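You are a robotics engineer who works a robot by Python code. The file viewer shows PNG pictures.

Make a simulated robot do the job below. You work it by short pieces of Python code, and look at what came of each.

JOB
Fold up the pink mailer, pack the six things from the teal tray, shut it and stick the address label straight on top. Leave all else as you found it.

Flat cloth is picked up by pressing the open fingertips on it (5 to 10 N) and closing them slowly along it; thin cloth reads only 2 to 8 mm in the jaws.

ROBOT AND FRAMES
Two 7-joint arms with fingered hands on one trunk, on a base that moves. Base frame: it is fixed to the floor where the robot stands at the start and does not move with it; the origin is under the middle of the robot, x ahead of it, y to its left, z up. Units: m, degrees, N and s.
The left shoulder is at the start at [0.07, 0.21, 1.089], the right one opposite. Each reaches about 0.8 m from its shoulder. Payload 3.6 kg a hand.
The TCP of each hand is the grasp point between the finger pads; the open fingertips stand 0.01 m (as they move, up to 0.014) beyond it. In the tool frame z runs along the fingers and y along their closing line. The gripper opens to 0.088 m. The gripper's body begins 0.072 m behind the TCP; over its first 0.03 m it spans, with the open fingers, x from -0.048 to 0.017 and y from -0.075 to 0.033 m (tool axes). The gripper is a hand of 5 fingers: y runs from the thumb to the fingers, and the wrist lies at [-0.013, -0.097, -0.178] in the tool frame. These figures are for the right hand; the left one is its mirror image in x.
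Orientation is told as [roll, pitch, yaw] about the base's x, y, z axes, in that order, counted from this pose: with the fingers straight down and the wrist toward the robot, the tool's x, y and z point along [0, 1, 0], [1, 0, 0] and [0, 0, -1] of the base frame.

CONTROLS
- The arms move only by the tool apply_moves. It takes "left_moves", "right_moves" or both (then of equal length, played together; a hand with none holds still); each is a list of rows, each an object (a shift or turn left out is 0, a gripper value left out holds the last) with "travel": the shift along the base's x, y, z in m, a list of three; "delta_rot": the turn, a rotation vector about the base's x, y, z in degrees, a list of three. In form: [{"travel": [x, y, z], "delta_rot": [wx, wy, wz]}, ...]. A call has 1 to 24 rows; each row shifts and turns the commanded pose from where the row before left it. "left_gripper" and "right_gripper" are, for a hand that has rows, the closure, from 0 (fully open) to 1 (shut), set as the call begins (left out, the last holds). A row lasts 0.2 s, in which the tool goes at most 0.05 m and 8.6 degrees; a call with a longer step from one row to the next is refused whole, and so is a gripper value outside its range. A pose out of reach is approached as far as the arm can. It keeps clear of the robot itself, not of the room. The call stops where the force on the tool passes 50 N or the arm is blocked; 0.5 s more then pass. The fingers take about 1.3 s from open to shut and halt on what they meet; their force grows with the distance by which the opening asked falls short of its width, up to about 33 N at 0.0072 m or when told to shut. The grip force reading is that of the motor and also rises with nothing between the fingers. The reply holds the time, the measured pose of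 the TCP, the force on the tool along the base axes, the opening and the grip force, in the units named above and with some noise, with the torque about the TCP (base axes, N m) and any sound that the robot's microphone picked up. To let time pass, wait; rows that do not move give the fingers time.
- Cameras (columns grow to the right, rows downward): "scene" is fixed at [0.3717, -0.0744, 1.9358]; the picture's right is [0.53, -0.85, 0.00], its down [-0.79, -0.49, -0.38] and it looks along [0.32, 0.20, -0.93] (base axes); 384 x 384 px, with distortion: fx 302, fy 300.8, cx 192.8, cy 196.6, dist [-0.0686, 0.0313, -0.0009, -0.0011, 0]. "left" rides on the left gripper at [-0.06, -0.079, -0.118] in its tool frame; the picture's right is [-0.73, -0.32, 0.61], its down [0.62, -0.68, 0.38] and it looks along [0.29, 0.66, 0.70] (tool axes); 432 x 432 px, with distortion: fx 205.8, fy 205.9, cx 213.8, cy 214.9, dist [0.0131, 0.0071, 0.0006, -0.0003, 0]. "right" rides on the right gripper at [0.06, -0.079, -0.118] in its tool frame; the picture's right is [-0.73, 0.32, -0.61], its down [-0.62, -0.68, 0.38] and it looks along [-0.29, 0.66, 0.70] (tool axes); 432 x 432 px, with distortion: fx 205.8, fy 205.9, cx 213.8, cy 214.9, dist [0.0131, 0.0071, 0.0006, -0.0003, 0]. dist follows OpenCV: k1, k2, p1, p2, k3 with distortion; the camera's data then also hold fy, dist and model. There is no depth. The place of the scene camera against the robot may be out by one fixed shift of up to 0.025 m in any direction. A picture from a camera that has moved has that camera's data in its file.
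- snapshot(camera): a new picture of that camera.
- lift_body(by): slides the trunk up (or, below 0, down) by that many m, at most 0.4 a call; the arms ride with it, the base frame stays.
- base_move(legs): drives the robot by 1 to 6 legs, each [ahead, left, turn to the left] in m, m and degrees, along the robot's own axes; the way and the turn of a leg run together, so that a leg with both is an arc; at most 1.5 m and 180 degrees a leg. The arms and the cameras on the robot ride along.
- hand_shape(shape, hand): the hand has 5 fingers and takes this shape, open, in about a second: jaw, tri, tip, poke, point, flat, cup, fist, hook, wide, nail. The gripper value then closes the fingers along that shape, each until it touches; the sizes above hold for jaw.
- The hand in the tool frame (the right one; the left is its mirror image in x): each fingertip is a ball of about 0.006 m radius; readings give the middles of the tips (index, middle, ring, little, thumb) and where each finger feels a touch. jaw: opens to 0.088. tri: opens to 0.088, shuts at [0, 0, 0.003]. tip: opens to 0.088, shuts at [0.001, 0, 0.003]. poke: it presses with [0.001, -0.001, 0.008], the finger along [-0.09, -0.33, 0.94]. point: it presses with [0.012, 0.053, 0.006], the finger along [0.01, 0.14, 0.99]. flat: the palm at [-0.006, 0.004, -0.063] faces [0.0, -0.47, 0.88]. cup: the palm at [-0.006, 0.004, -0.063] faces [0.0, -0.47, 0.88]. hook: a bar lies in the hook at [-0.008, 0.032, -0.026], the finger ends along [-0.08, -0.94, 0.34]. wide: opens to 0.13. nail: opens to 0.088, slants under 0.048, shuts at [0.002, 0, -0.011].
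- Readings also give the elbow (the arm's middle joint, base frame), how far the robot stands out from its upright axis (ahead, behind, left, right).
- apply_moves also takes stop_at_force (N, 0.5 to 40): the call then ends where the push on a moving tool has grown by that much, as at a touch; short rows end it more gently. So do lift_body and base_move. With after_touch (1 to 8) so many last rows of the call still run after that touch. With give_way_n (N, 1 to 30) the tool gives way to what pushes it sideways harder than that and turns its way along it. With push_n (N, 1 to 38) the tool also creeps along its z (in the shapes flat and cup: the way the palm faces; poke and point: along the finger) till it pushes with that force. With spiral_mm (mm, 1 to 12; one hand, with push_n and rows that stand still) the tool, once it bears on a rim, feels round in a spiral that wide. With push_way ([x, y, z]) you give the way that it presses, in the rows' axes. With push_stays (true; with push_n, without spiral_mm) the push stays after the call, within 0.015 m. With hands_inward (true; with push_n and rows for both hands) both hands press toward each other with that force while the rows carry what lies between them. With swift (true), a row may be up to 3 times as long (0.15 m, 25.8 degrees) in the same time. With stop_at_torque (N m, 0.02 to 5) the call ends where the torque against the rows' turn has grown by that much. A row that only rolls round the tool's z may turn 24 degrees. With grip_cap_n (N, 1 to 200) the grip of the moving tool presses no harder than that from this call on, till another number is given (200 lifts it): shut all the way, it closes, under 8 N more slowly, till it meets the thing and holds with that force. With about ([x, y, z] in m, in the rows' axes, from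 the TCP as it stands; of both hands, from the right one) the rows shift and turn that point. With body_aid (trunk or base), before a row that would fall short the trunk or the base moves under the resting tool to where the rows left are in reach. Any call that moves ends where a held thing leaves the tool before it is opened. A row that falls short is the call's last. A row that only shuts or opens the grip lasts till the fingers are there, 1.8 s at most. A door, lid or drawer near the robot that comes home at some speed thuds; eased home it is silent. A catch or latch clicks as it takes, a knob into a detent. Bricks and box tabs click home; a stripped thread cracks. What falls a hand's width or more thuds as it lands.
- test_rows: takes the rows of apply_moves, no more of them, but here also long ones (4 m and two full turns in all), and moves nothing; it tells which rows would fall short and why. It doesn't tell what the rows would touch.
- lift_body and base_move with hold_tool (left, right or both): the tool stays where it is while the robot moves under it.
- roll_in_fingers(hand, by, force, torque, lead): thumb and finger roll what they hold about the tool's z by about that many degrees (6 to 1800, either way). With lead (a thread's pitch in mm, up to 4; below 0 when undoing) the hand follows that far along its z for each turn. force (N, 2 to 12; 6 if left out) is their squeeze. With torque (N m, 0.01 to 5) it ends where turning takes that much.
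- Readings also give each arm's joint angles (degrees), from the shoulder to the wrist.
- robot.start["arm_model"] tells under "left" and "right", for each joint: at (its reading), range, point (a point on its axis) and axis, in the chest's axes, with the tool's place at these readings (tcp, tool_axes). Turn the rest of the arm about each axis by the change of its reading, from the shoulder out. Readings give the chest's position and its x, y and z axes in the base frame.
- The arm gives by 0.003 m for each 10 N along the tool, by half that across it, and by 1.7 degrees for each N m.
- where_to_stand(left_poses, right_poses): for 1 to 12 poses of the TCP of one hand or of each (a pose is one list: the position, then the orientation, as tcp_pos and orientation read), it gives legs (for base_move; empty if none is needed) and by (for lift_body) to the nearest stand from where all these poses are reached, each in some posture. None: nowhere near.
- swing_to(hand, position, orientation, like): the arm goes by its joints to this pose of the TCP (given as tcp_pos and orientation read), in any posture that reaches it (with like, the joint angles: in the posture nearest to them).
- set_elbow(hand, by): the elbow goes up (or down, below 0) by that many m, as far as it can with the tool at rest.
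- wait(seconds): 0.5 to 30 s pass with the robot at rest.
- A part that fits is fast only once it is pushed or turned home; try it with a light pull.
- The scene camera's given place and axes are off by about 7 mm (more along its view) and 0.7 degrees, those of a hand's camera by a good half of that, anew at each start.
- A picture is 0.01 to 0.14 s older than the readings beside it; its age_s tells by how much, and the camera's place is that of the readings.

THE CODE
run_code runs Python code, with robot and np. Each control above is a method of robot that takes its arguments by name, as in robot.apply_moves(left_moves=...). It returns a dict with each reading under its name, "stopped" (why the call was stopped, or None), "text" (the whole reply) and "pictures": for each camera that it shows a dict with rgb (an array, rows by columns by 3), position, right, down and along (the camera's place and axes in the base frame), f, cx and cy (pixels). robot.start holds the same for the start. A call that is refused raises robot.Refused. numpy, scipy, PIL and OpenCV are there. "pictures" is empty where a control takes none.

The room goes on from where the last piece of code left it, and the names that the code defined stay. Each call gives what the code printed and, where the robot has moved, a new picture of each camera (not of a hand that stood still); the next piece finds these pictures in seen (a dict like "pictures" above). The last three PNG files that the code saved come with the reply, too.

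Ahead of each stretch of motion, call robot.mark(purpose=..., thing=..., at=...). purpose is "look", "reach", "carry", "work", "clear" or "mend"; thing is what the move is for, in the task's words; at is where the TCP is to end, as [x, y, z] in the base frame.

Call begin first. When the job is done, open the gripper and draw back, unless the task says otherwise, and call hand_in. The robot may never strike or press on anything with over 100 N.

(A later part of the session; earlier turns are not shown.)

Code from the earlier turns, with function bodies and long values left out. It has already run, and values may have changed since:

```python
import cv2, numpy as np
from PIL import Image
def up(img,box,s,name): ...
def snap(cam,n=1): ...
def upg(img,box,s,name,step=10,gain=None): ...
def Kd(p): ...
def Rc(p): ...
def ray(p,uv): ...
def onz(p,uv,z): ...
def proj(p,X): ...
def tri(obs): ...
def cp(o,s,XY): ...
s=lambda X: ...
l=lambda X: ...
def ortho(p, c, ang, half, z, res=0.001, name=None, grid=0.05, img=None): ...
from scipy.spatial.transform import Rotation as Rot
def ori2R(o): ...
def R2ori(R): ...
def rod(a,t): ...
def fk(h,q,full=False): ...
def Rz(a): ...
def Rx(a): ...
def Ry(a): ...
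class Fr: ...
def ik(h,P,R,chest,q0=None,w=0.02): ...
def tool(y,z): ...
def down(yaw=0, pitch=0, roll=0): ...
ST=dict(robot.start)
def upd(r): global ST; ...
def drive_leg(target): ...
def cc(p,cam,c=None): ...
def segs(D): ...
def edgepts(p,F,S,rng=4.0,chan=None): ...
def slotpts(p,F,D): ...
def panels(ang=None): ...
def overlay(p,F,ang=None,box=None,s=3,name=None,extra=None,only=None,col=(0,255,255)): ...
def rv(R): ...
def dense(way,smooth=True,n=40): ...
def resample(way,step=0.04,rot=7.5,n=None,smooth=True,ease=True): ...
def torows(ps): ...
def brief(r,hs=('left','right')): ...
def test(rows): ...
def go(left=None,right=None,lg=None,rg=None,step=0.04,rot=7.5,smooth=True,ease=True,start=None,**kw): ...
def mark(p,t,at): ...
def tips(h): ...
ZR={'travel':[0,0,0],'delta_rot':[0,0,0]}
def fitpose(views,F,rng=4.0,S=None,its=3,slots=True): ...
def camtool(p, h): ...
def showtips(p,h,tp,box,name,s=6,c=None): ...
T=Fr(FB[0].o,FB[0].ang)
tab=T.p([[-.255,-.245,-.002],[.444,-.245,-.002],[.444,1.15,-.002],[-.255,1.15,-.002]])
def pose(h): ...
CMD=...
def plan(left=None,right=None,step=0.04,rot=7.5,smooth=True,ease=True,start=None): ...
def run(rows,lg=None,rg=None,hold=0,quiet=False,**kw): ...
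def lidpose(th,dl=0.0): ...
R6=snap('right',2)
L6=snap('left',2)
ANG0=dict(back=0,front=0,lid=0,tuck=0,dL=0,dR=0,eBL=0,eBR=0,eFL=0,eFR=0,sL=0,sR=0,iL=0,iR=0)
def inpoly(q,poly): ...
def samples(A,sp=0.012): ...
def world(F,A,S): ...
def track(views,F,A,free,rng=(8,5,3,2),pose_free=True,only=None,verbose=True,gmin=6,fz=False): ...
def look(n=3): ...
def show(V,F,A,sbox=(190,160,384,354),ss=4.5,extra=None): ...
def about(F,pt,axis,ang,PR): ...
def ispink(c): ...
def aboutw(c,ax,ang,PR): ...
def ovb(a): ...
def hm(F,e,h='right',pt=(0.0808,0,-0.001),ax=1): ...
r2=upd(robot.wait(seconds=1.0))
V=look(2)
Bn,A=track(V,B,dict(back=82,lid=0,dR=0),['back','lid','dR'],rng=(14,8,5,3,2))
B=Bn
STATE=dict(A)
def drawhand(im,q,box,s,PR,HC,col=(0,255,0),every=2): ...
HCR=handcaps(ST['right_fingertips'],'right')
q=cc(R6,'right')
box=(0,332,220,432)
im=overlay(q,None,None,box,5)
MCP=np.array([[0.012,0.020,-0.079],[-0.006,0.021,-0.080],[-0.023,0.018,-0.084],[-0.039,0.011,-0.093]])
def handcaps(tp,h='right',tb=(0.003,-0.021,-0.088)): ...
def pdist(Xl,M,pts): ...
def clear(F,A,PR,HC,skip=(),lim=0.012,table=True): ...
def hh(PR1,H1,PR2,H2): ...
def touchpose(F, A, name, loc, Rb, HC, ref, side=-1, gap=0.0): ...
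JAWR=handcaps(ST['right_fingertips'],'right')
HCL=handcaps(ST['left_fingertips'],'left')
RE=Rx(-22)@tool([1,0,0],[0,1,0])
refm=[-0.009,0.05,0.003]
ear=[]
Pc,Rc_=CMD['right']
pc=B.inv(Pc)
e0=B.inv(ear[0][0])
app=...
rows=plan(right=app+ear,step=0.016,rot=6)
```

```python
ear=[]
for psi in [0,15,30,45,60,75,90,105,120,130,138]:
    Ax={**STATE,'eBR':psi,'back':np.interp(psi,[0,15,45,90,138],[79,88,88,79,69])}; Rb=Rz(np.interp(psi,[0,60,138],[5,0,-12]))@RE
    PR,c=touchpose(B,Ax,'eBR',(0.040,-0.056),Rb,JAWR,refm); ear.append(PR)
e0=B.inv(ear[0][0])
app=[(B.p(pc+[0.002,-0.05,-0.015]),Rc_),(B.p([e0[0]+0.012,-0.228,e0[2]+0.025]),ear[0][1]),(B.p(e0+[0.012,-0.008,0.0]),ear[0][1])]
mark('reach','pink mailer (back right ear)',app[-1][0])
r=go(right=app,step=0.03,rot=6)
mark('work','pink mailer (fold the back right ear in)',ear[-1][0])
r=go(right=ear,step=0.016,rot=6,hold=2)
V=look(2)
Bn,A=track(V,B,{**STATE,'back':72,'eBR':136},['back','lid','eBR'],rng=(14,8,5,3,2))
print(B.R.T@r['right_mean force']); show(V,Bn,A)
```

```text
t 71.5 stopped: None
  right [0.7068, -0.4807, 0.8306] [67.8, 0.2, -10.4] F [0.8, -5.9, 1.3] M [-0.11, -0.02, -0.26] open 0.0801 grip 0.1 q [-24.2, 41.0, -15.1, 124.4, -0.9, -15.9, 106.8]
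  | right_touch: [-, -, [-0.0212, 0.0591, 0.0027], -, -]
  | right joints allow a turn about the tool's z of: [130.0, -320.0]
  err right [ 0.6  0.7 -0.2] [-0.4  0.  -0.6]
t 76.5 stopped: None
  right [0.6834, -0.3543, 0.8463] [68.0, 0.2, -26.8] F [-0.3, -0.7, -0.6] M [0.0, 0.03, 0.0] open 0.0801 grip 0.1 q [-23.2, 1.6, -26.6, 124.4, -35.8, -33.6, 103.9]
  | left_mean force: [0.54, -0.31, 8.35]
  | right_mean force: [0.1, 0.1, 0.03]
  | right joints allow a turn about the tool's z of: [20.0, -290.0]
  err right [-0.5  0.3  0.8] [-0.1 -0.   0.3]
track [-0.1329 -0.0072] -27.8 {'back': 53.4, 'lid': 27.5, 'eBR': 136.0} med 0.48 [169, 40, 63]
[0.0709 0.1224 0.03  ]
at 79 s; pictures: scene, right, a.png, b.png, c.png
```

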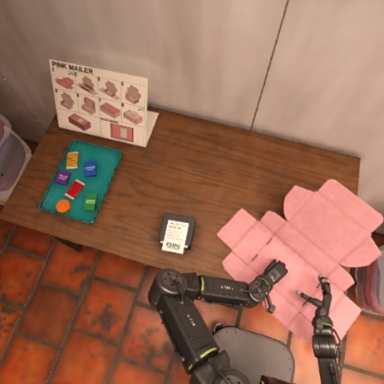

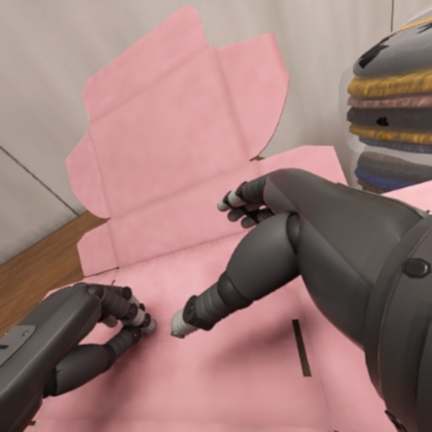

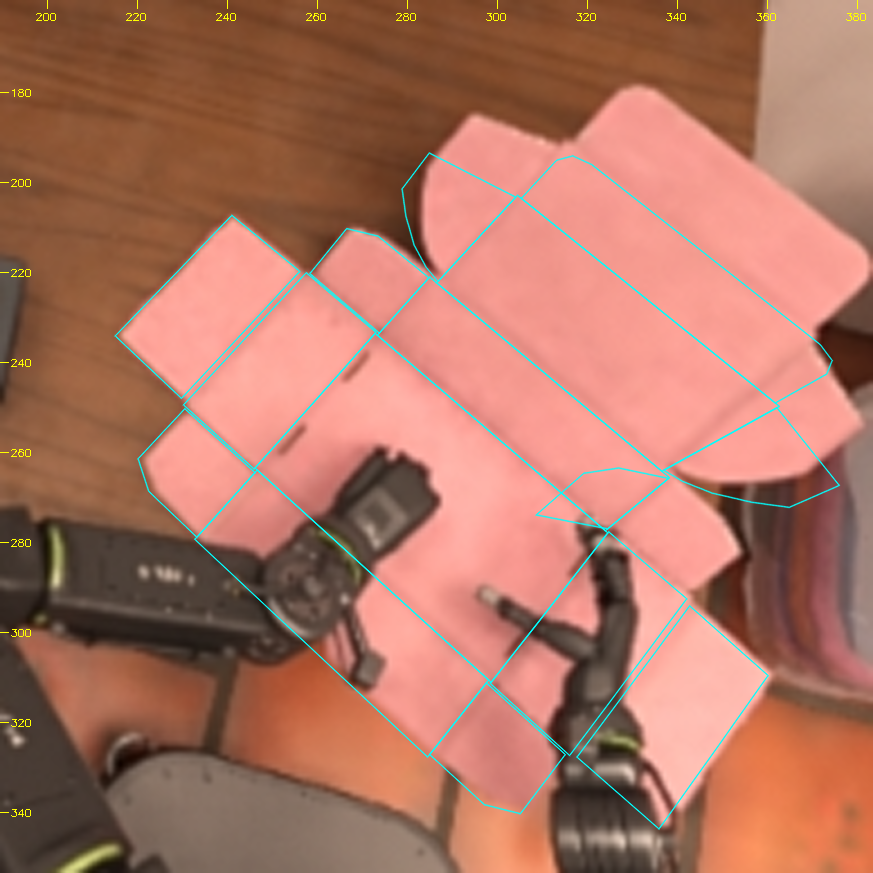

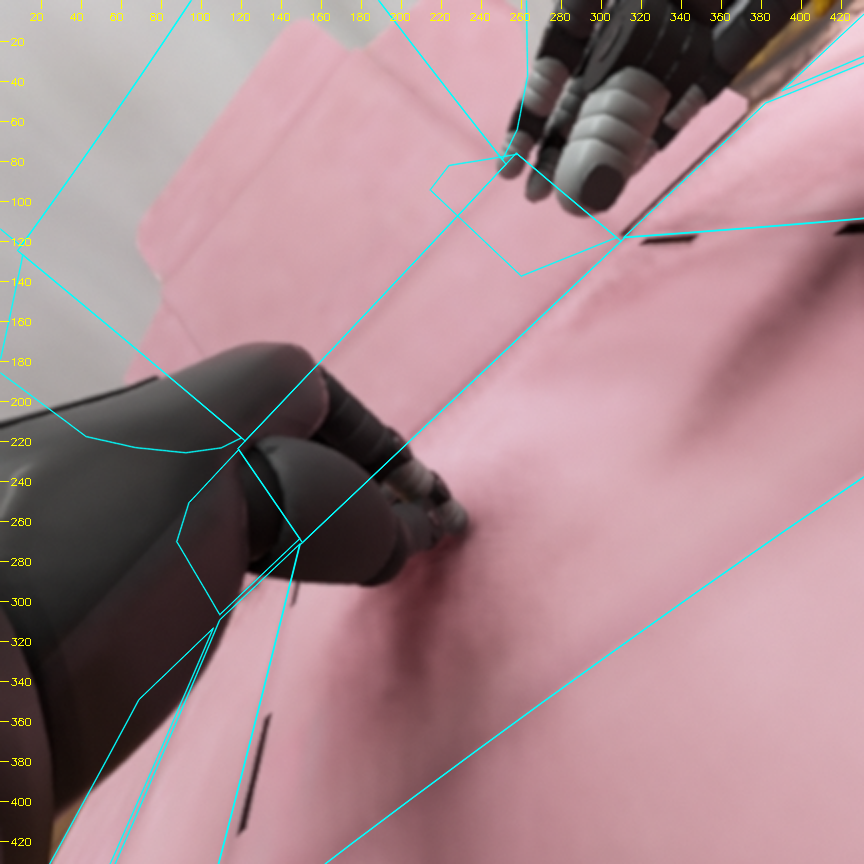

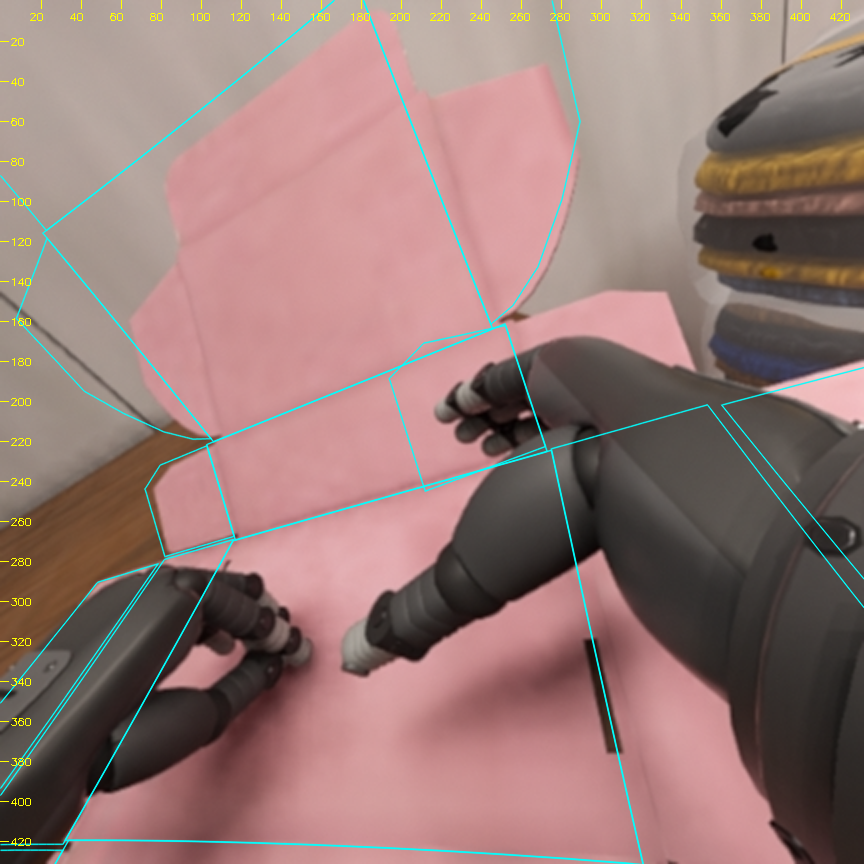

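```python
Bn,A=track(V,Bn,dict(back=53,lid=0),['back','lid','eBR','dR','dL','tuck','eBL'],rng=(14,8,5,3,2))
r=upd(robot.wait(seconds=4))
V2=look(2)
Bn2,A2=track(V2,Bn,A,['back','lid','eBR','dR','dL','tuck','eBL'],rng=(5,3,2))
show(V2,Bn2,A2)
print(r['right_mean force'],r['left_mean force'],Bn2.inv(tips('left')))
```

```text
track [-0.1336 -0.0072] -28.0 {'back': 50.5, 'lid': -3.2, 'eBR': -1.4, 'dR': 1.3, 'dL': -0.5, 'tuck': 1.8, 'eBL': -2.1} med 0.38 [217, 68, 120]
track [-0.1336 -0.0068] -28.1 {'back': 50.4, 'lid': -3.0, 'eBR': 1.3, 'dR': -0.7, 'dL': -0.2, 'tuck': 1.5, 'eBL': -2.0} med 0.36 [232, 73, 122]
[0.04, 0.04, -0.06] [0.44, -0.03, 8.68] [[-0.0152  0.0137  0.0048]
 [-0.0125  0.0259  0.0059]
 [-0.0123  0.0388  0.0083]
 [-0.0126  0.0522  0.0183]
 [-0.0125  0.0186  0.0106]]
at 90 s; pictures: scene, a.png, b.png, c.png
```

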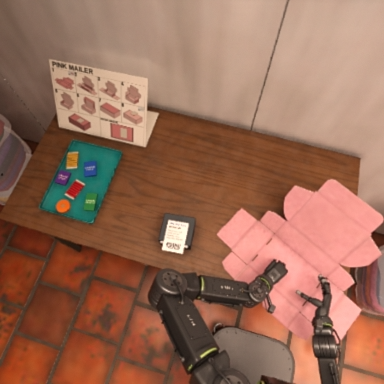

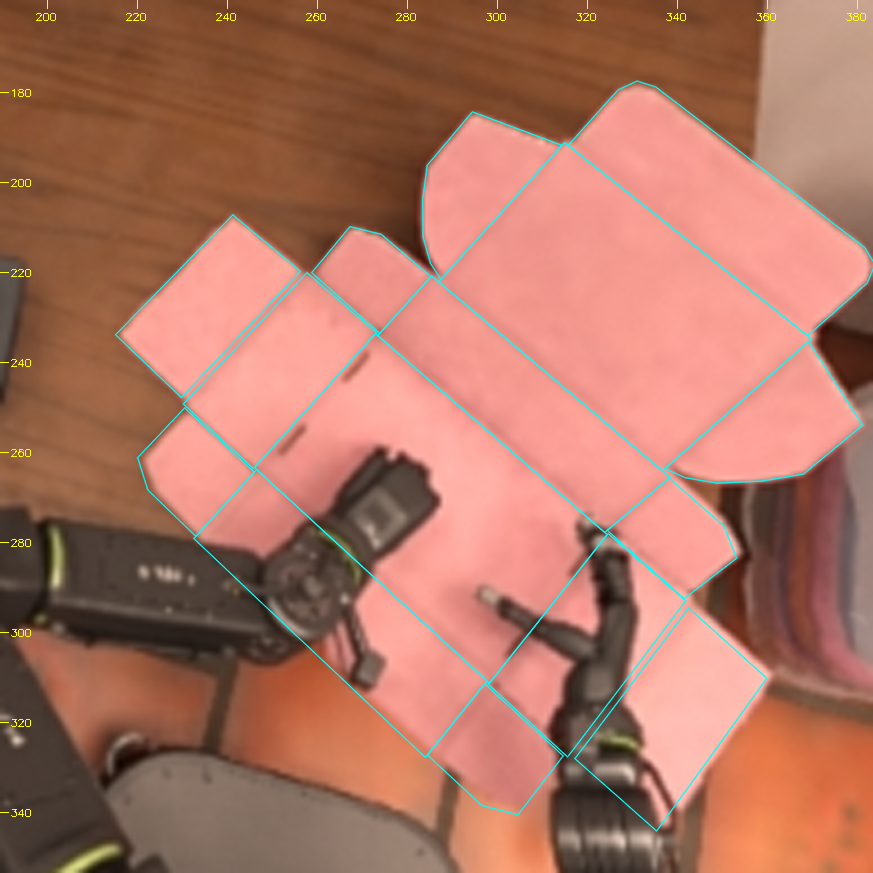

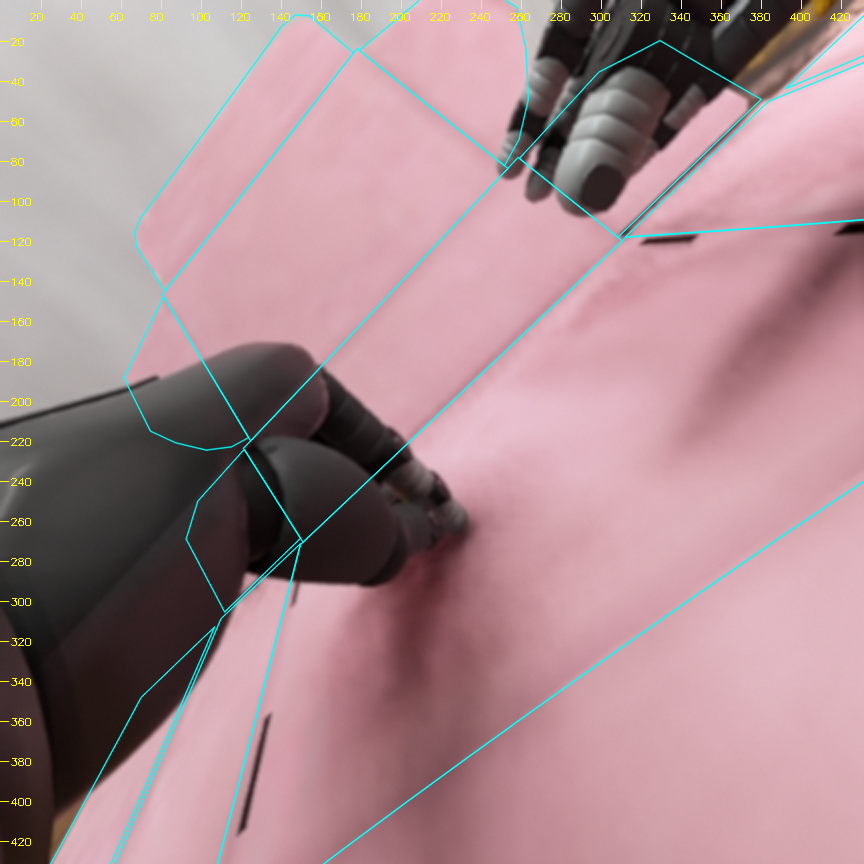

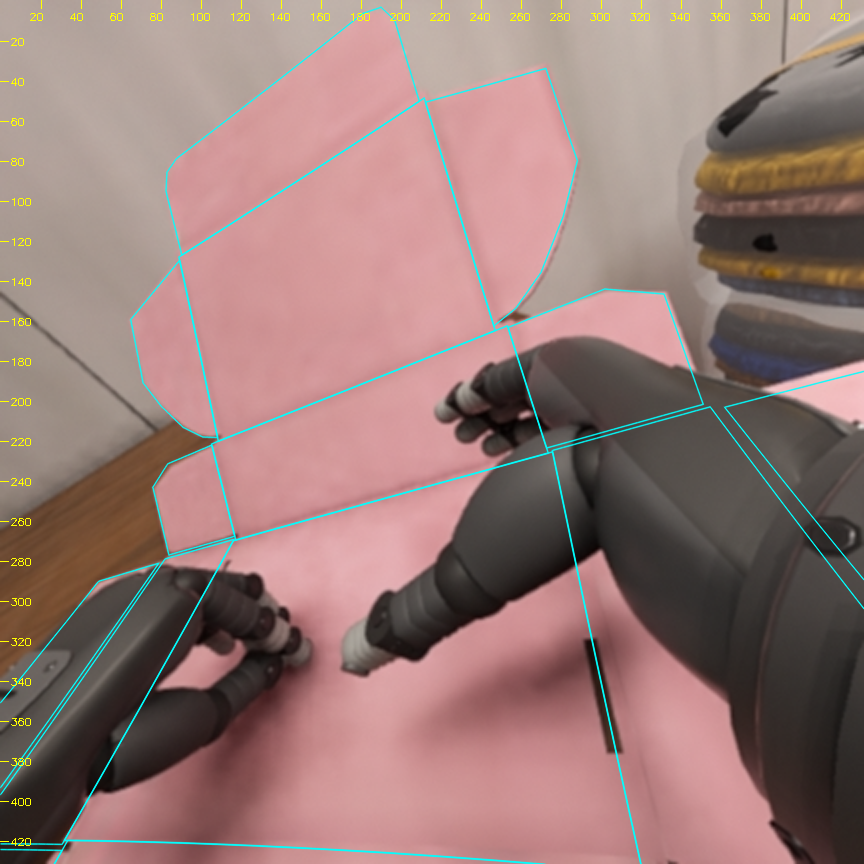

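```python
B=Bn2; STATE={**ANG0,'back':50.4,'lid':-3}
SHUTR=handcaps([[0.003,0.001,0.003],[-0.0095,0.003,0.002],[-0.023,0.003,0],[-0.036,0.005,-0.01],[-0.002,-0.002,0]],'right')
HRp=np.array([0.024,-0.066,0]); HRr=down(82)
way=[(B.p(HRp+[-0.005,-0.015,0.05]),B.r(Rot.from_matrix([B.R.T@CMD['right'][1],HRr]).mean([0.3,0.7]).as_matrix())),(B.p(HRp+[0,0,0.016]),B.r(HRr))]
for i,PR in enumerate(resample([CMD['right']]+way,0.03,7)):
    Hc=JAWR if i<5 else SHUTR
    print(i,B.inv(PR[0]),clear(B,STATE,PR,Hc),hh(PR,Hc,CMD['left'],HCL))
print(clear(B,{**STATE,'front':150},way[-1],SHUTR,lim=0.04))
rows=plan(right=way,step=0.03,rot=7); t=test(rows)
```

```text
0 [ 0.0035 -0.0824  0.0622] {} (60, 't', 'palm')
1 [ 0.0038 -0.0825  0.0622] {} (63, 't', 'palm')
2 [ 0.0045 -0.0828  0.0621] {} (68, 't', 'palm')
3 [ 0.0052 -0.0829  0.0618] {} (73, 't', 'palm')
4 [ 0.0061 -0.083   0.0615] {} (79, 't', 'palm')
5 [ 0.0071 -0.083   0.0609] {} (72, 'f0', 'f0p')
6 [ 0.0083 -0.0829  0.0603] {} (72, 'f0', 'f0p')
7 [ 0.0094 -0.0828  0.0595] {} (72, 'f0', 'f0p')
8 [ 0.0107 -0.0826  0.0585] {} (72, 'f0', 'f0p')
9 [ 0.0121 -0.0824  0.0574] {} (72, 'f0', 'f0p')
10 [ 0.0135 -0.0821  0.0561] {} (72, 'f0', 'f0p')
11 [ 0.0149 -0.0818  0.0547] {} (71, 'f0m', 'f0p')
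12 [ 0.0164 -0.0815  0.0531] {} (69, 'f0m', 'f0p')
13 [ 0.0179 -0.0812  0.0513] {} (67, 'f0m', 'f0p')
14 [ 0.0195 -0.0807  0.0491] {} (64, 'f0m', 'f0p')
15 [ 0.0208 -0.0781  0.0428] {} (59, 'f0m', 'f0p')
16 [ 0.0221 -0.0737  0.0329] {} (48, 'f0p', 'f0p')
17 [ 0.0233 -0.0685  0.0215] {} (38, 'f0p', 'f0p')
18 [ 0.024 -0.066  0.016] {'bottom': (6, 'f0'), 'table': (9, 'f0')} (33, 'f0p', 'f0p')
{'bottom': (7, 'f0'), 'back': (26, 'f3'), 'front': (24, 'tm'), 'eFR': (39, 'tb'), 'table': (9, 'f0')}
TEST 18 rows: every row is in reach
right fingertips at the last pose, as now bent (base frame): [[0.719, -0.296, 0.798], [0.732, -0.3, 0.796], [0.746, -0.303, 0.8], [0.757, -0.311, 0.816], [0.69, -0.391, 0.799]]
at 92 s; pictures: scene
```

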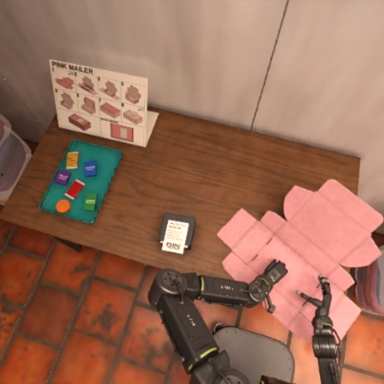

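```python
HRp=np.array([0.018,-0.066,0])
way=[(B.p(HRp+[-0.005,-0.015,0.045]),way[0][1]),(B.p(HRp+[0,0,0.013]),B.r(HRr))]
mark('reach','pink mailer (hold the bottom down)',B.p(HRp+[0,0,0.009]))
r=go(right=way,step=0.03,rot=8,rg=1.0,grip_cap_n=20)
mark('work','pink mailer (hold the bottom down)',B.p(HRp+[0,0,0.009]))
r=run({'right':[ZR]*5},push_n=18,push_stays=True)
print(r['right_fingertips']); print(B.inv(tips('right')))
```

```text
t 96.5 stopped: None
  right [0.7017, -0.3426, 0.7973] [0.3, 0.3, 70.1] F [1.2, 0.0, 0.1] M [-0.03, 0.03, -0.03] open 0.0 grip 20.7 q [50.1, 37.0, -76.9, 110.2, 45.2, -53.9, 19.6]
  | right joints allow a turn about the tool's z of: [40.0, -140.0]
  err right [ 1.5 -1.9  1.3] [-0.3  0.4  0.2]
t 98.2 stopped: None
  right [0.7018, -0.3405, 0.791] [0.1, -0.2, 70.2] F [0.1, 3.5, 16.3] M [0.02, -0.02, -0.02] open 0.0 grip 19.9 q [49.3, 36.5, -77.1, 109.0, 44.3, -52.7, 19.2]
  | left_mean force: [0.27, 0.38, 8.3]
  | right_mean force: [0.71, 1.55, 11.47]
  | right_touch: [-, [-0.0066, 0.0, 0.005], -, -, -]
  | right joints allow a turn about the tool's z of: [40.0, -150.0]
  err right [0. 0. 0.] [0. 0. 0.]
[[0.0069, -0.0033, 0.0017], [-0.0087, 0.0001, 0.002], [-0.0234, 0.0016, 0.0004], [-0.0359, 0.0035, -0.0102], [-0.0009, 0.0028, 0.0]]
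[[ 0.012  -0.0653  0.0059]
 [ 0.0279 -0.064   0.0056]
 [ 0.0426 -0.0645  0.0072]
 [ 0.0553 -0.0644  0.0178]
 [ 0.0205 -0.0603  0.0077]]
at 98 s; pictures: scene, right
```

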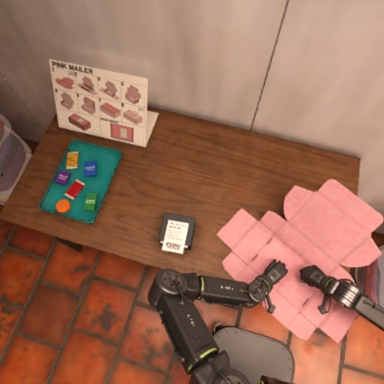

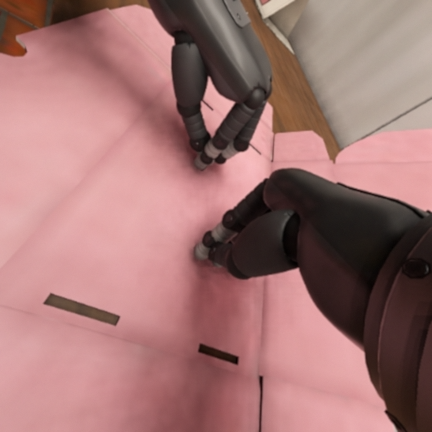

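```python
RS=down(-10,-10)
Pl,Rl=CMD['left']
way=[(Pl+B.R@[-0.015,0,0.03],Rl),(B.p([-0.15,-0.01,0.06]),B.r(down(-8,5))),(B.p([-0.262,-0.035,0.035]),B.r(RS))]
rows=plan(left=way,step=0.04,rot=7); t=test(rows)
t2=test(plan(left=way+[(B.p([-0.24,-0.04,-0.02]),B.r(RS))]))
assert 'every row' in t and 'every row' in t2
mark('reach','pink mailer (front wall)',B.p([-0.24,-0.04,-0.02]))
r=run(rows,lg=0.0)
r=upd(robot.hand_shape(shape='flat',hand='left')); brief(r); print(r['left_fingertips']); print(B.inv(tips('left')))
V=look(2); Bn,A=track(V,B,STATE,['back']); show(V,Bn,A,extra=[tab])
```

```text
TEST 8 rows: left hand would fall short: row 5, 6, 7, 8 (row 5: joint 4 at its end (1 is at the shoulder); short by 0.041 m and 5.0 degrees; the last pose is in reach with the trunk moved by 0.1 m; with body_aid the robot looks for a place from which the rows are in reach)
left fingertips at the last pose, as now bent (base frame): [[0.432, -0.257, 0.812], [0.439, -0.245, 0.811], [0.444, -0.233, 0.814], [0.452, -0.223, 0.824], [0.438, -0.254, 0.815]]
TEST 10 rows: left hand would fall short: row 5, 6, 7, 8 (row 5: joint 4 at its end (1 is at the shoulder); short by 0.034 m and 4.0 degrees; the last pose is in reach with the trunk moved by 0.05 m; with body_aid the robot looks for a place from which the rows are in reach)
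left fingertips at the last pose, as now bent (base frame): [[0.452, -0.266, 0.757], [0.459, -0.255, 0.757], [0.464, -0.243, 0.76], [0.473, -0.232, 0.769], [0.459, -0.263, 0.76]]
Traceback (most recent call last):
  File "code41", line 7, in <module>
    assert 'every row' in t and 'every row' in t2
           ^^^^^^^^^^^^^^^^^^^^^^^^^^^^^^^^^^^^^^
AssertionError
at 98 s; pictures: scene
```

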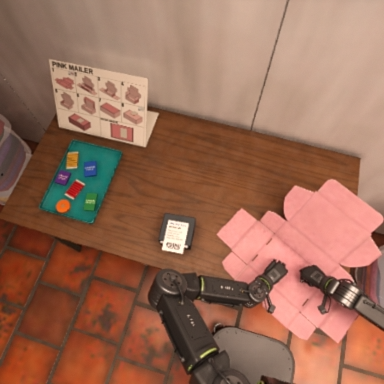

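```python
mark('reach','pink mailer (front wall)',B.p([-0.24,-0.04,-0.02]))
r=upd(robot.lift_body(by=0.07,hold_tool='right')); brief(r); print([ln for ln in r['text'].split('\n') if 'press' in ln])
CMD['left']=pose('left'); CMD['right']=pose('right')
way=[(B.p([-0.15,-0.01,0.06]),B.r(down(-8,5))),(B.p([-0.262,-0.035,0.025]),B.r(RS))]
rows=plan(left=way,step=0.04,rot=7); t=test(rows)
t2=test(plan(left=way+[(B.p([-0.24,-0.04,-0.02]),B.r(RS))]))
assert 'every row' in t and 'every row' in t2
r=run(rows,lg=0.0)
r=upd(robot.hand_shape(shape='flat',hand='left')); brief(r); print(r['left_fingertips']); print(B.inv(tips('left')))
V=look(2); Bn,A=track(V,B,STATE,['back']); show(V,Bn,A,extra=[tab])
```

```text
t 100.2 stopped: None
  left [0.6845, -0.2545, 0.8586] [0.0, -24.0, -17.8] F [-0.1, -0.1, 0.0] M [0.01, 0.01, 0.05] open 0.0 grip 14.9 q [60.3, 48.4, -107.3, 117.5, -20.2, -41.9, 92.9]
  right [0.7032, -0.3402, 0.7907] [0.2, -0.2, 70.1] F [-0.9, 1.8, 19.5] M [-0.02, 0.0, -0.03] open 0.0 grip 20.5 q [43.7, 33.4, -79.7, 98.6, 40.1, -43.7, 16.2]
['right_still pressing with: 18']
TEST 8 rows: every row is in reach
left fingertips at the last pose, as now bent (base frame): [[0.433, -0.259, 0.805], [0.44, -0.247, 0.805], [0.445, -0.236, 0.808], [0.454, -0.225, 0.817], [0.44, -0.256, 0.808]]
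TEST 9 rows: every row is in reach
left fingertips at the last pose, as now bent (base frame): [[0.454, -0.268, 0.76], [0.461, -0.257, 0.76], [0.466, -0.245, 0.763], [0.474, -0.234, 0.772], [0.46, -0.265, 0.763]]
t 102.5 stopped: None
  left [0.4343, -0.2547, 0.8097] [0.0, 9.8, -21.8] F [-0.5, 0.2, -0.4] M [-0.02, 0.01, -0.03] open 0.0824 grip 0.1 q [55.0, 57.2, -124.1, 142.2, -2.0, -63.8, 73.9]
  | left joints allow a turn about the tool's z of: [50.0, -10.0]
  err left [ 0.2 -0.6  1.3] [-0.  -0.2  0.1]
t 103.4 stopped: None
  left [0.4336, -0.2546, 0.8104] [0.1, 9.9, -21.8] F [0.8, 0.2, -0.7] M [0.0, 0.01, 0.04] open 0.0807 grip 0.2 q [55.2, 57.1, -124.0, 142.4, -1.7, -64.2, 73.9]
  right [0.7032, -0.3402, 0.7907] [0.3, -0.2, 70.1] F [-1.4, 1.2, 18.0] M [-0.04, -0.01, -0.02] open 0.0 grip 19.6 q [43.9, 33.4, -79.6, 98.7, 40.3, -43.8, 16.2]
[[-0.009, 0.0775, -0.0163], [0.0094, 0.0848, -0.0124], [0.0268, 0.0782, -0.0168], [0.0431, 0.059, -0.0253], [-0.0407, 0.0427, -0.037]]
[[-0.1852 -0.0574  0.0293]
 [-0.1757 -0.0403  0.0242]
 [-0.1784 -0.0222  0.0297]
 [-0.1928 -0.0032  0.0415]
 [-0.2208 -0.0835  0.0557]]
track [-0.1342 -0.0079] -27.9 {'back': 50.1} med 0.42 [214, 79, 119]
at 103 s; pictures: scene, left, a.png, b.png, c.png
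```

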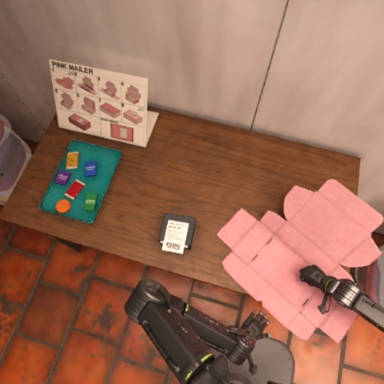

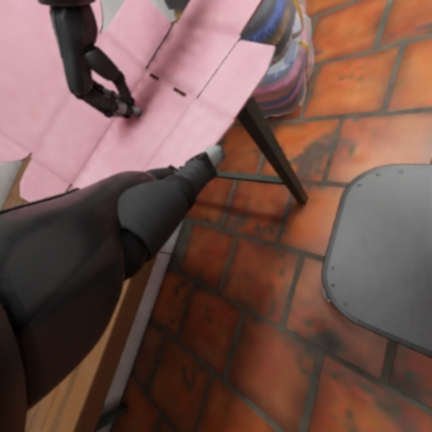

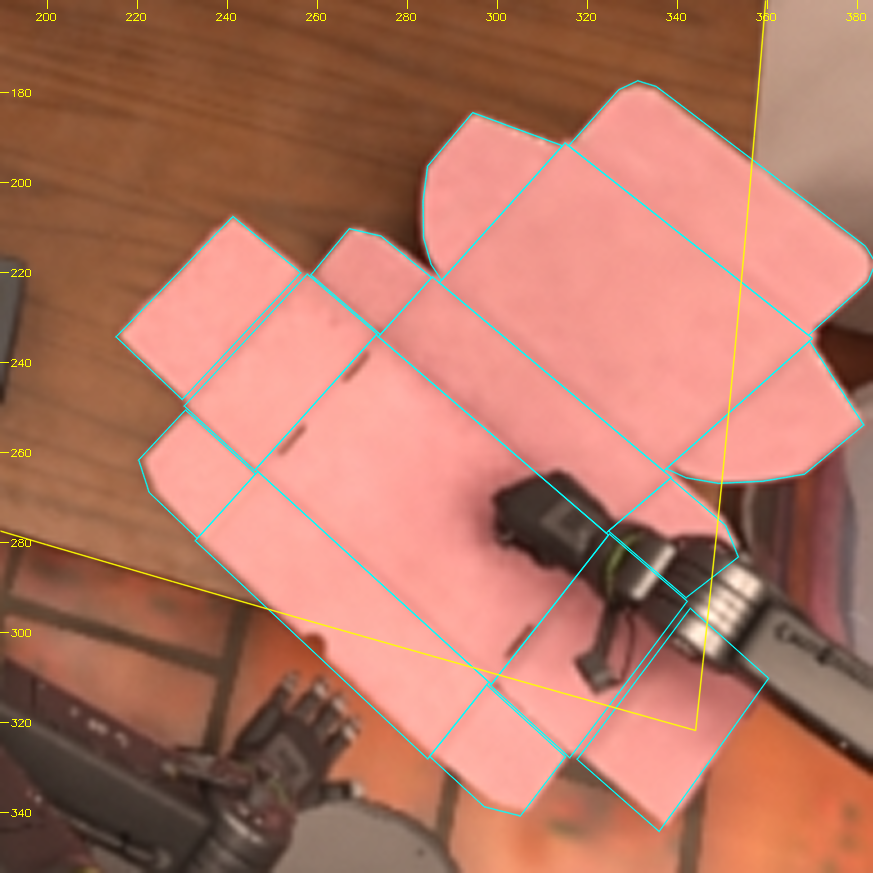

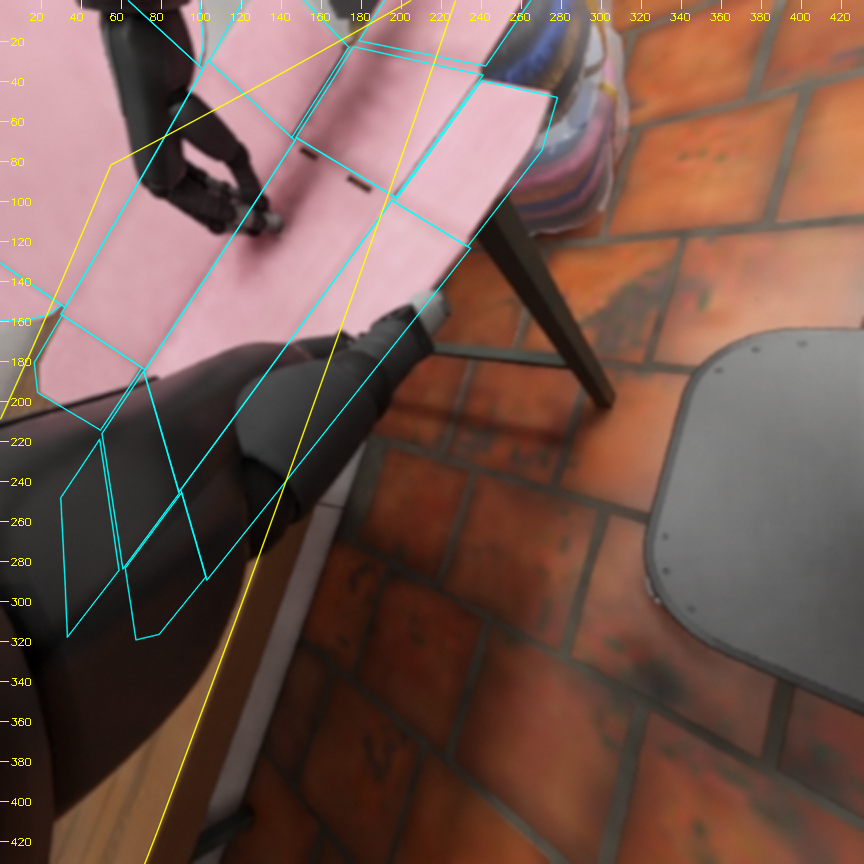

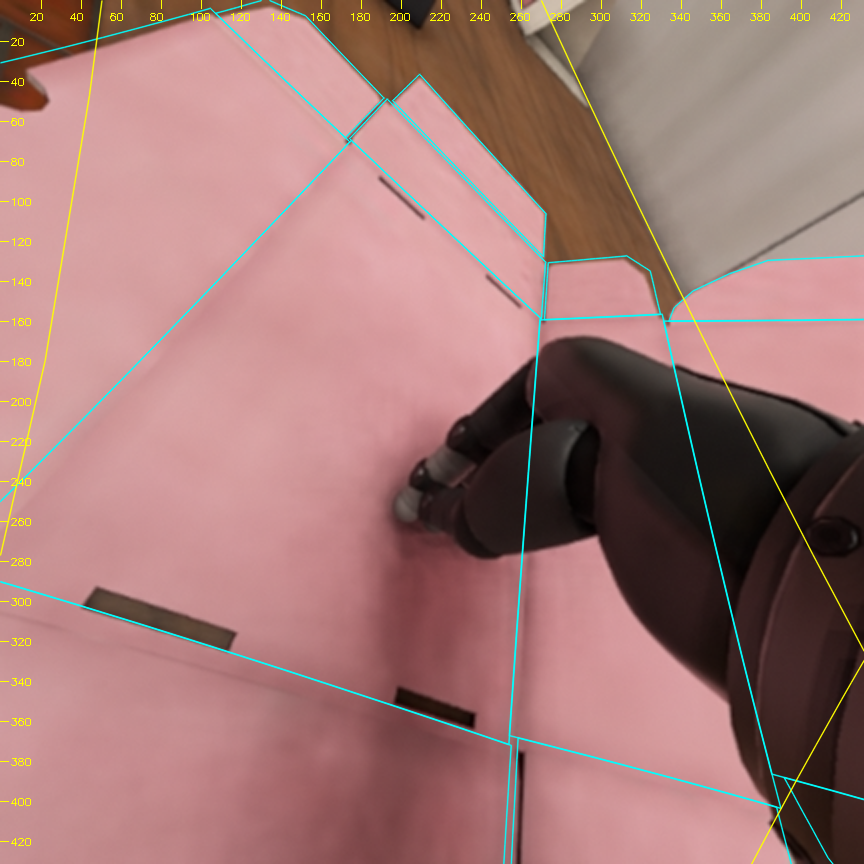

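```python
B=Bn
FLATL=handcaps(ST['left_fingertips'],'left',tb=(0.012,-0.021,-0.088)); FLATTIPS=np.array(ST['left_fingertips'])
FLATR=handcaps(FLATTIPS*[-1,1,1],'right',tb=(0.012,-0.021,-0.088))
SHUTR=handcaps(ST['right_fingertips'],'right')
refL=FLATTIPS[1]; fw=[]; HOLD=pose('right')
for th in [0,10,20,32,45,60,75,90,105,120,135,148]:
    Ax={**STATE,'front':th}; Rb=down(-4,np.interp(th,[0,60,148],[8,6,-6]))
    PR,c=touchpose(B,Ax,'front',(-np.interp(th,[0,40,90,148],[0.058,0.06,0.062,0.063]),-0.05),Rb,FLATL,refL); fw.append(PR)
    print(th,B.inv(PR[0]),c,clear(B,Ax,PR,FLATL,('front',)),hh(PR,FLATL,HOLD,SHUTR))
f0=B.inv(fw[0][0])
app=[(B.p(f0+[-0.038,0,0.008]),fw[0][1]),(B.p(f0+[-0.02,0,-0.006]),fw[0][1]),(B.p(f0+[-0.002,0,-0.006]),fw[0][1])]
for PR in resample([CMD['left']]+app,0.01,4): print(B.inv(PR[0]),clear(B,STATE,PR,FLATL))
t=test(plan(left=app+fw,step=0.016,rot=5))
```

```text
0 [-0.2215 -0.0536 -0.0666] ('f0m', array([-87., -68.])) {} (149, 'f1', 'f0')
10 [-0.2267 -0.0536 -0.0445] ('f0m', array([-83., -68.])) {} (149, 'f1', 'f0')
20 [-0.2276 -0.0536 -0.026 ] ('f0m', array([-83., -68.])) {} (143, 'f0p', 'cam')
32 [-0.223  -0.0536 -0.0045] ('f0m', array([-87., -68.])) {} (129, 'f0p', 'cam')
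45 [-0.2141 -0.0536  0.0132] ('f1m', array([-82., -50.])) {} (113, 'f0m', 'cam')
60 [-0.2012 -0.0536  0.0277] ('f1', array([-61., -50.])) {} (98, 'f0m', 'cam')
75 [-0.1881 -0.0535  0.0391] ('f1', array([-61., -50.])) {} (84, 'f0m', 'cam')
90 [-0.1731 -0.0535  0.0468] ('f1', array([-62., -50.])) {} (72, 'f0p', 'cam')
105 [-0.1572 -0.0535  0.0499] ('f1', array([-62., -50.])) {} (61, 'f0p', 'cam')
120 [-0.1417 -0.0534  0.0487] ('f1', array([-63., -50.])) {} (54, 'f1', 'palm')
135 [-0.1276 -0.0534  0.0436] ('f1', array([-63., -50.])) {} (42, 'f1', 'f0p')
148 [-0.1174 -0.0534  0.0363] ('f1', array([-63., -50.])) {} (33, 'f1', 'f0m')
[-0.2621 -0.0327  0.025 ] {}
[-0.2621 -0.0339  0.0202] {}
[-0.262  -0.0363  0.0107] {}
[-0.2619 -0.0387  0.0011] {'front': (10, 'f1')}
[-0.2617 -0.0411 -0.0085] {'front': (9, 'f1')}
[-0.2614 -0.0435 -0.0181] {'front': (11, 'f1')}
[-0.261  -0.0459 -0.0276] {}
[-0.2606 -0.0483 -0.0372] {}
[-0.2601 -0.0507 -0.0467] {}
[-0.2596 -0.0531 -0.0563] {}
[-0.2557 -0.0542 -0.0649] {}
[-0.2478 -0.0539 -0.0707] {}
[-0.2383 -0.0536 -0.0726] {}
[-0.2284 -0.0536 -0.0726] {'front': (9, 'f0m')}
[-0.2235 -0.0536 -0.0726] {'front': (5, 'f0m')}
TEST 22 rows: every row is in reach
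left fingertips at the last pose, as now bent (base frame): [[0.646, -0.336, 0.828], [0.657, -0.32, 0.822], [0.657, -0.301, 0.828], [0.643, -0.28, 0.838], [0.606, -0.358, 0.851]]
at 103 s; pictures: scene
```

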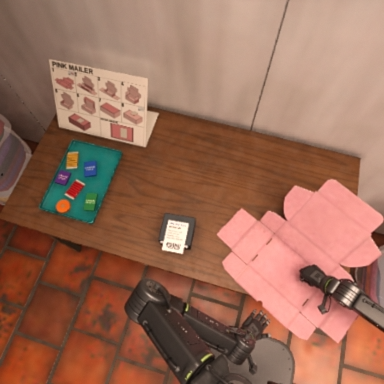

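```python
FLEN=[0.089,0.095,0.093,0.087]
def handcaps(tp,h='right',tb=(0.003,-0.021,-0.088)):
    tp=np.array(tp,float).copy(); sg=1 if h=='right' else -1; tp[:,0]*=sg; C=[]
    for i in range(4):
        a,b=MCP[i],tp[i]; d=b-a; L=np.linalg.norm(d); d/=L; n=np.array([0,d[2],-d[1]]); n/=np.linalg.norm(n)
        bul=np.sqrt(max(FLEN[i]**2-L*L,0))*0.42
        p1=a+d*L*0.45+n*bul; p2=a+d*L*0.77+n*bul*0.65
        C+=[(a,p1,.009,'f%dp'%i),(p1,p2,.0078,'f%dm'%i),(p2,b,.006,'f%d'%i)]
        C.append((a,np.array([-0.013+(a[0]+0.013)*0.7,-0.05,-0.118]),.0125,'palm'))
    a=np.array(tb); b=tp[4]; d=b-a; L=np.linalg.norm(d); d/=L; n=-np.array([0,d[2],-d[1]]); n/=np.linalg.norm(n)
    bul=np.sqrt(max(0.096**2-L*L,0))*0.42; p1=a+d*L*0.38+n*bul*.9; p2=a+d*L*0.72+n*bul*.9
    C+=[(a,p1,.014,'tb'),(p1,p2,.0095,'tm'),(p2,b,.0065,'t')]
    C+=[(np.array([-0.013,-0.062,-0.13]),np.array([-0.013,-0.075,-0.148]),.031,'flange'),(np.array([-0.013,-0.09,-0.168]),np.array([-0.013,-0.097,-0.178]),.042,'wrist'),
        (np.array([0.064,-0.088,-0.128]),np.array([0.064,-0.088,-0.1281]),.018,'cam'),(np.array([0.064,-0.088,-0.128]),np.array([0.01,-0.08,-0.15]),.007,'cam')]
    m=np.array([sg,1,1]); pts=[];rad=[];nm=[]
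    for a,b,r_,n_ in C:
        k=max(2,int(np.linalg.norm(b-a)/0.004)+1)
        for t in np.linspace(0,1,k): pts.append((a+(b-a)*t)*m); rad.append(r_); nm.append(n_)
    return np.array(pts),np.array(rad),np.array(nm)
FLATL=handcaps(FLATTIPS,'left',tb=(0.012,-0.021,-0.088)); FLATR=handcaps(FLATTIPS*[-1,1,1],'right',tb=(0.012,-0.021,-0.088))
fw=[]
for th in [0,10,20,32,45,60,75,90,105,120,135,148]:
    Ax={**STATE,'front':th}; Rb=down(-4,np.interp(th,[0,60,148],[12,8,-6]))
    PR,c=touchpose(B,Ax,'front',(-np.interp(th,[0,40,90,148],[0.060,0.06,0.062,0.063]),-0.05),Rb,FLATL,refL); fw.append(PR)
f0=B.inv(fw[0][0]); print(f0)
app=[(B.p(f0+[-0.036,0,0.010]),fw[0][1]),(B.p(f0+[-0.02,0,-0.005]),fw[0][1]),(B.p(f0+[-0.002,0,-0.005]),fw[0][1])]
print([clear(B,STATE,PR,FLATL) for PR in resample([CMD['left']]+app,0.01,4)])
t=test(plan(left=app+fw,step=0.016,rot=5)); assert 'every row' in t
mark('reach','pink mailer (front wall)',app[-1][0])
r=go(left=app,step=0.025,rot=6)
assert 'left_touch' not in r and np.linalg.norm(r['left_wrist_force'])<2.5
mark('work','pink mailer (fold up the front wall)',fw[-1][0])
r=go(left=fw,step=0.014,rot=5,hold=3)
print(B.R.T@r['left_mean force'],B.R.T@r['right_mean force'],r['left_fingertips'])
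V=look(2); Bn,A=track(V,B,{**STATE,'front':146},['back','front'],rng=(14,8,5,3,2)); show(V,Bn,A)
```

```text
[-0.2216 -0.0538 -0.0618]
[{}, {}, {}, {'front': (12, 'f1')}, {'front': (9, 'f1')}, {'front': (8, 'f1')}, {'front': (9, 'f1')}, {'front': (11, 'f1')}, {}, {}, {}, {}, {}, {'front': (8, 'f1m')}, {'front': (5, 'f2m')}]
TEST 21 rows: every row is in reach
left fingertips at the last pose, as now bent (base frame): [[0.646, -0.336, 0.828], [0.657, -0.32, 0.823], [0.657, -0.301, 0.828], [0.643, -0.28, 0.838], [0.606, -0.358, 0.852]]
t 105.9 stopped: None
  left [0.4671, -0.2833, 0.7169] [0.0, -12.0, -15.8] F [0.1, -0.1, -0.6] M [-0.01, 0.03, 0.0] open 0.0807 grip 0.2 q [33.2, 47.3, -118.5, 116.4, -44.5, -58.8, 101.3]
  | left joints allow a turn about the tool's z of: [80.0, -100.0]
  err left [ 1.3 -0.9 -0. ] [-0.1 -0.  -0.1]
t 110.1 stopped: None
  left [0.571, -0.305, 0.8228] [0.0, 4.6, -15.9] F [-6.9, 2.1, 7.6] M [-0.16, -0.71, 0.05] open 0.0807 grip 0.0 q [59.1, 39.6, -108.4, 127.8, 14.7, -66.4, 75.5]
  | left_mean force: [-7.17, 1.65, 6.55]
  | left_touch: [-, [0.0084, 0.0926, -0.0151], -, -, -]
  | right_mean force: [1.73, 1.08, 17.44]
  | left joints allow a turn about the tool's z of: [50.0, -20.0]
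  err left [-0.8 -2.3  3.7] [-0.5 -1.3 -0.2]
[-7.3556  0.1626  6.55  ] [ 1.4752  1.4082 17.44  ] [[-0.0098, 0.0799, -0.0211], [0.0088, 0.0906, -0.0178], [0.0279, 0.0822, -0.0195], [0.0461, 0.0623, -0.0283], [-0.0333, 0.0471, -0.039]]
track [-0.133  -0.0095] -27.3 {'back': 49.8, 'front': 136.8} med 0.46 [188, 55, 112]
at 110 s; pictures: scene, left, a.png, b.png, c.png
```

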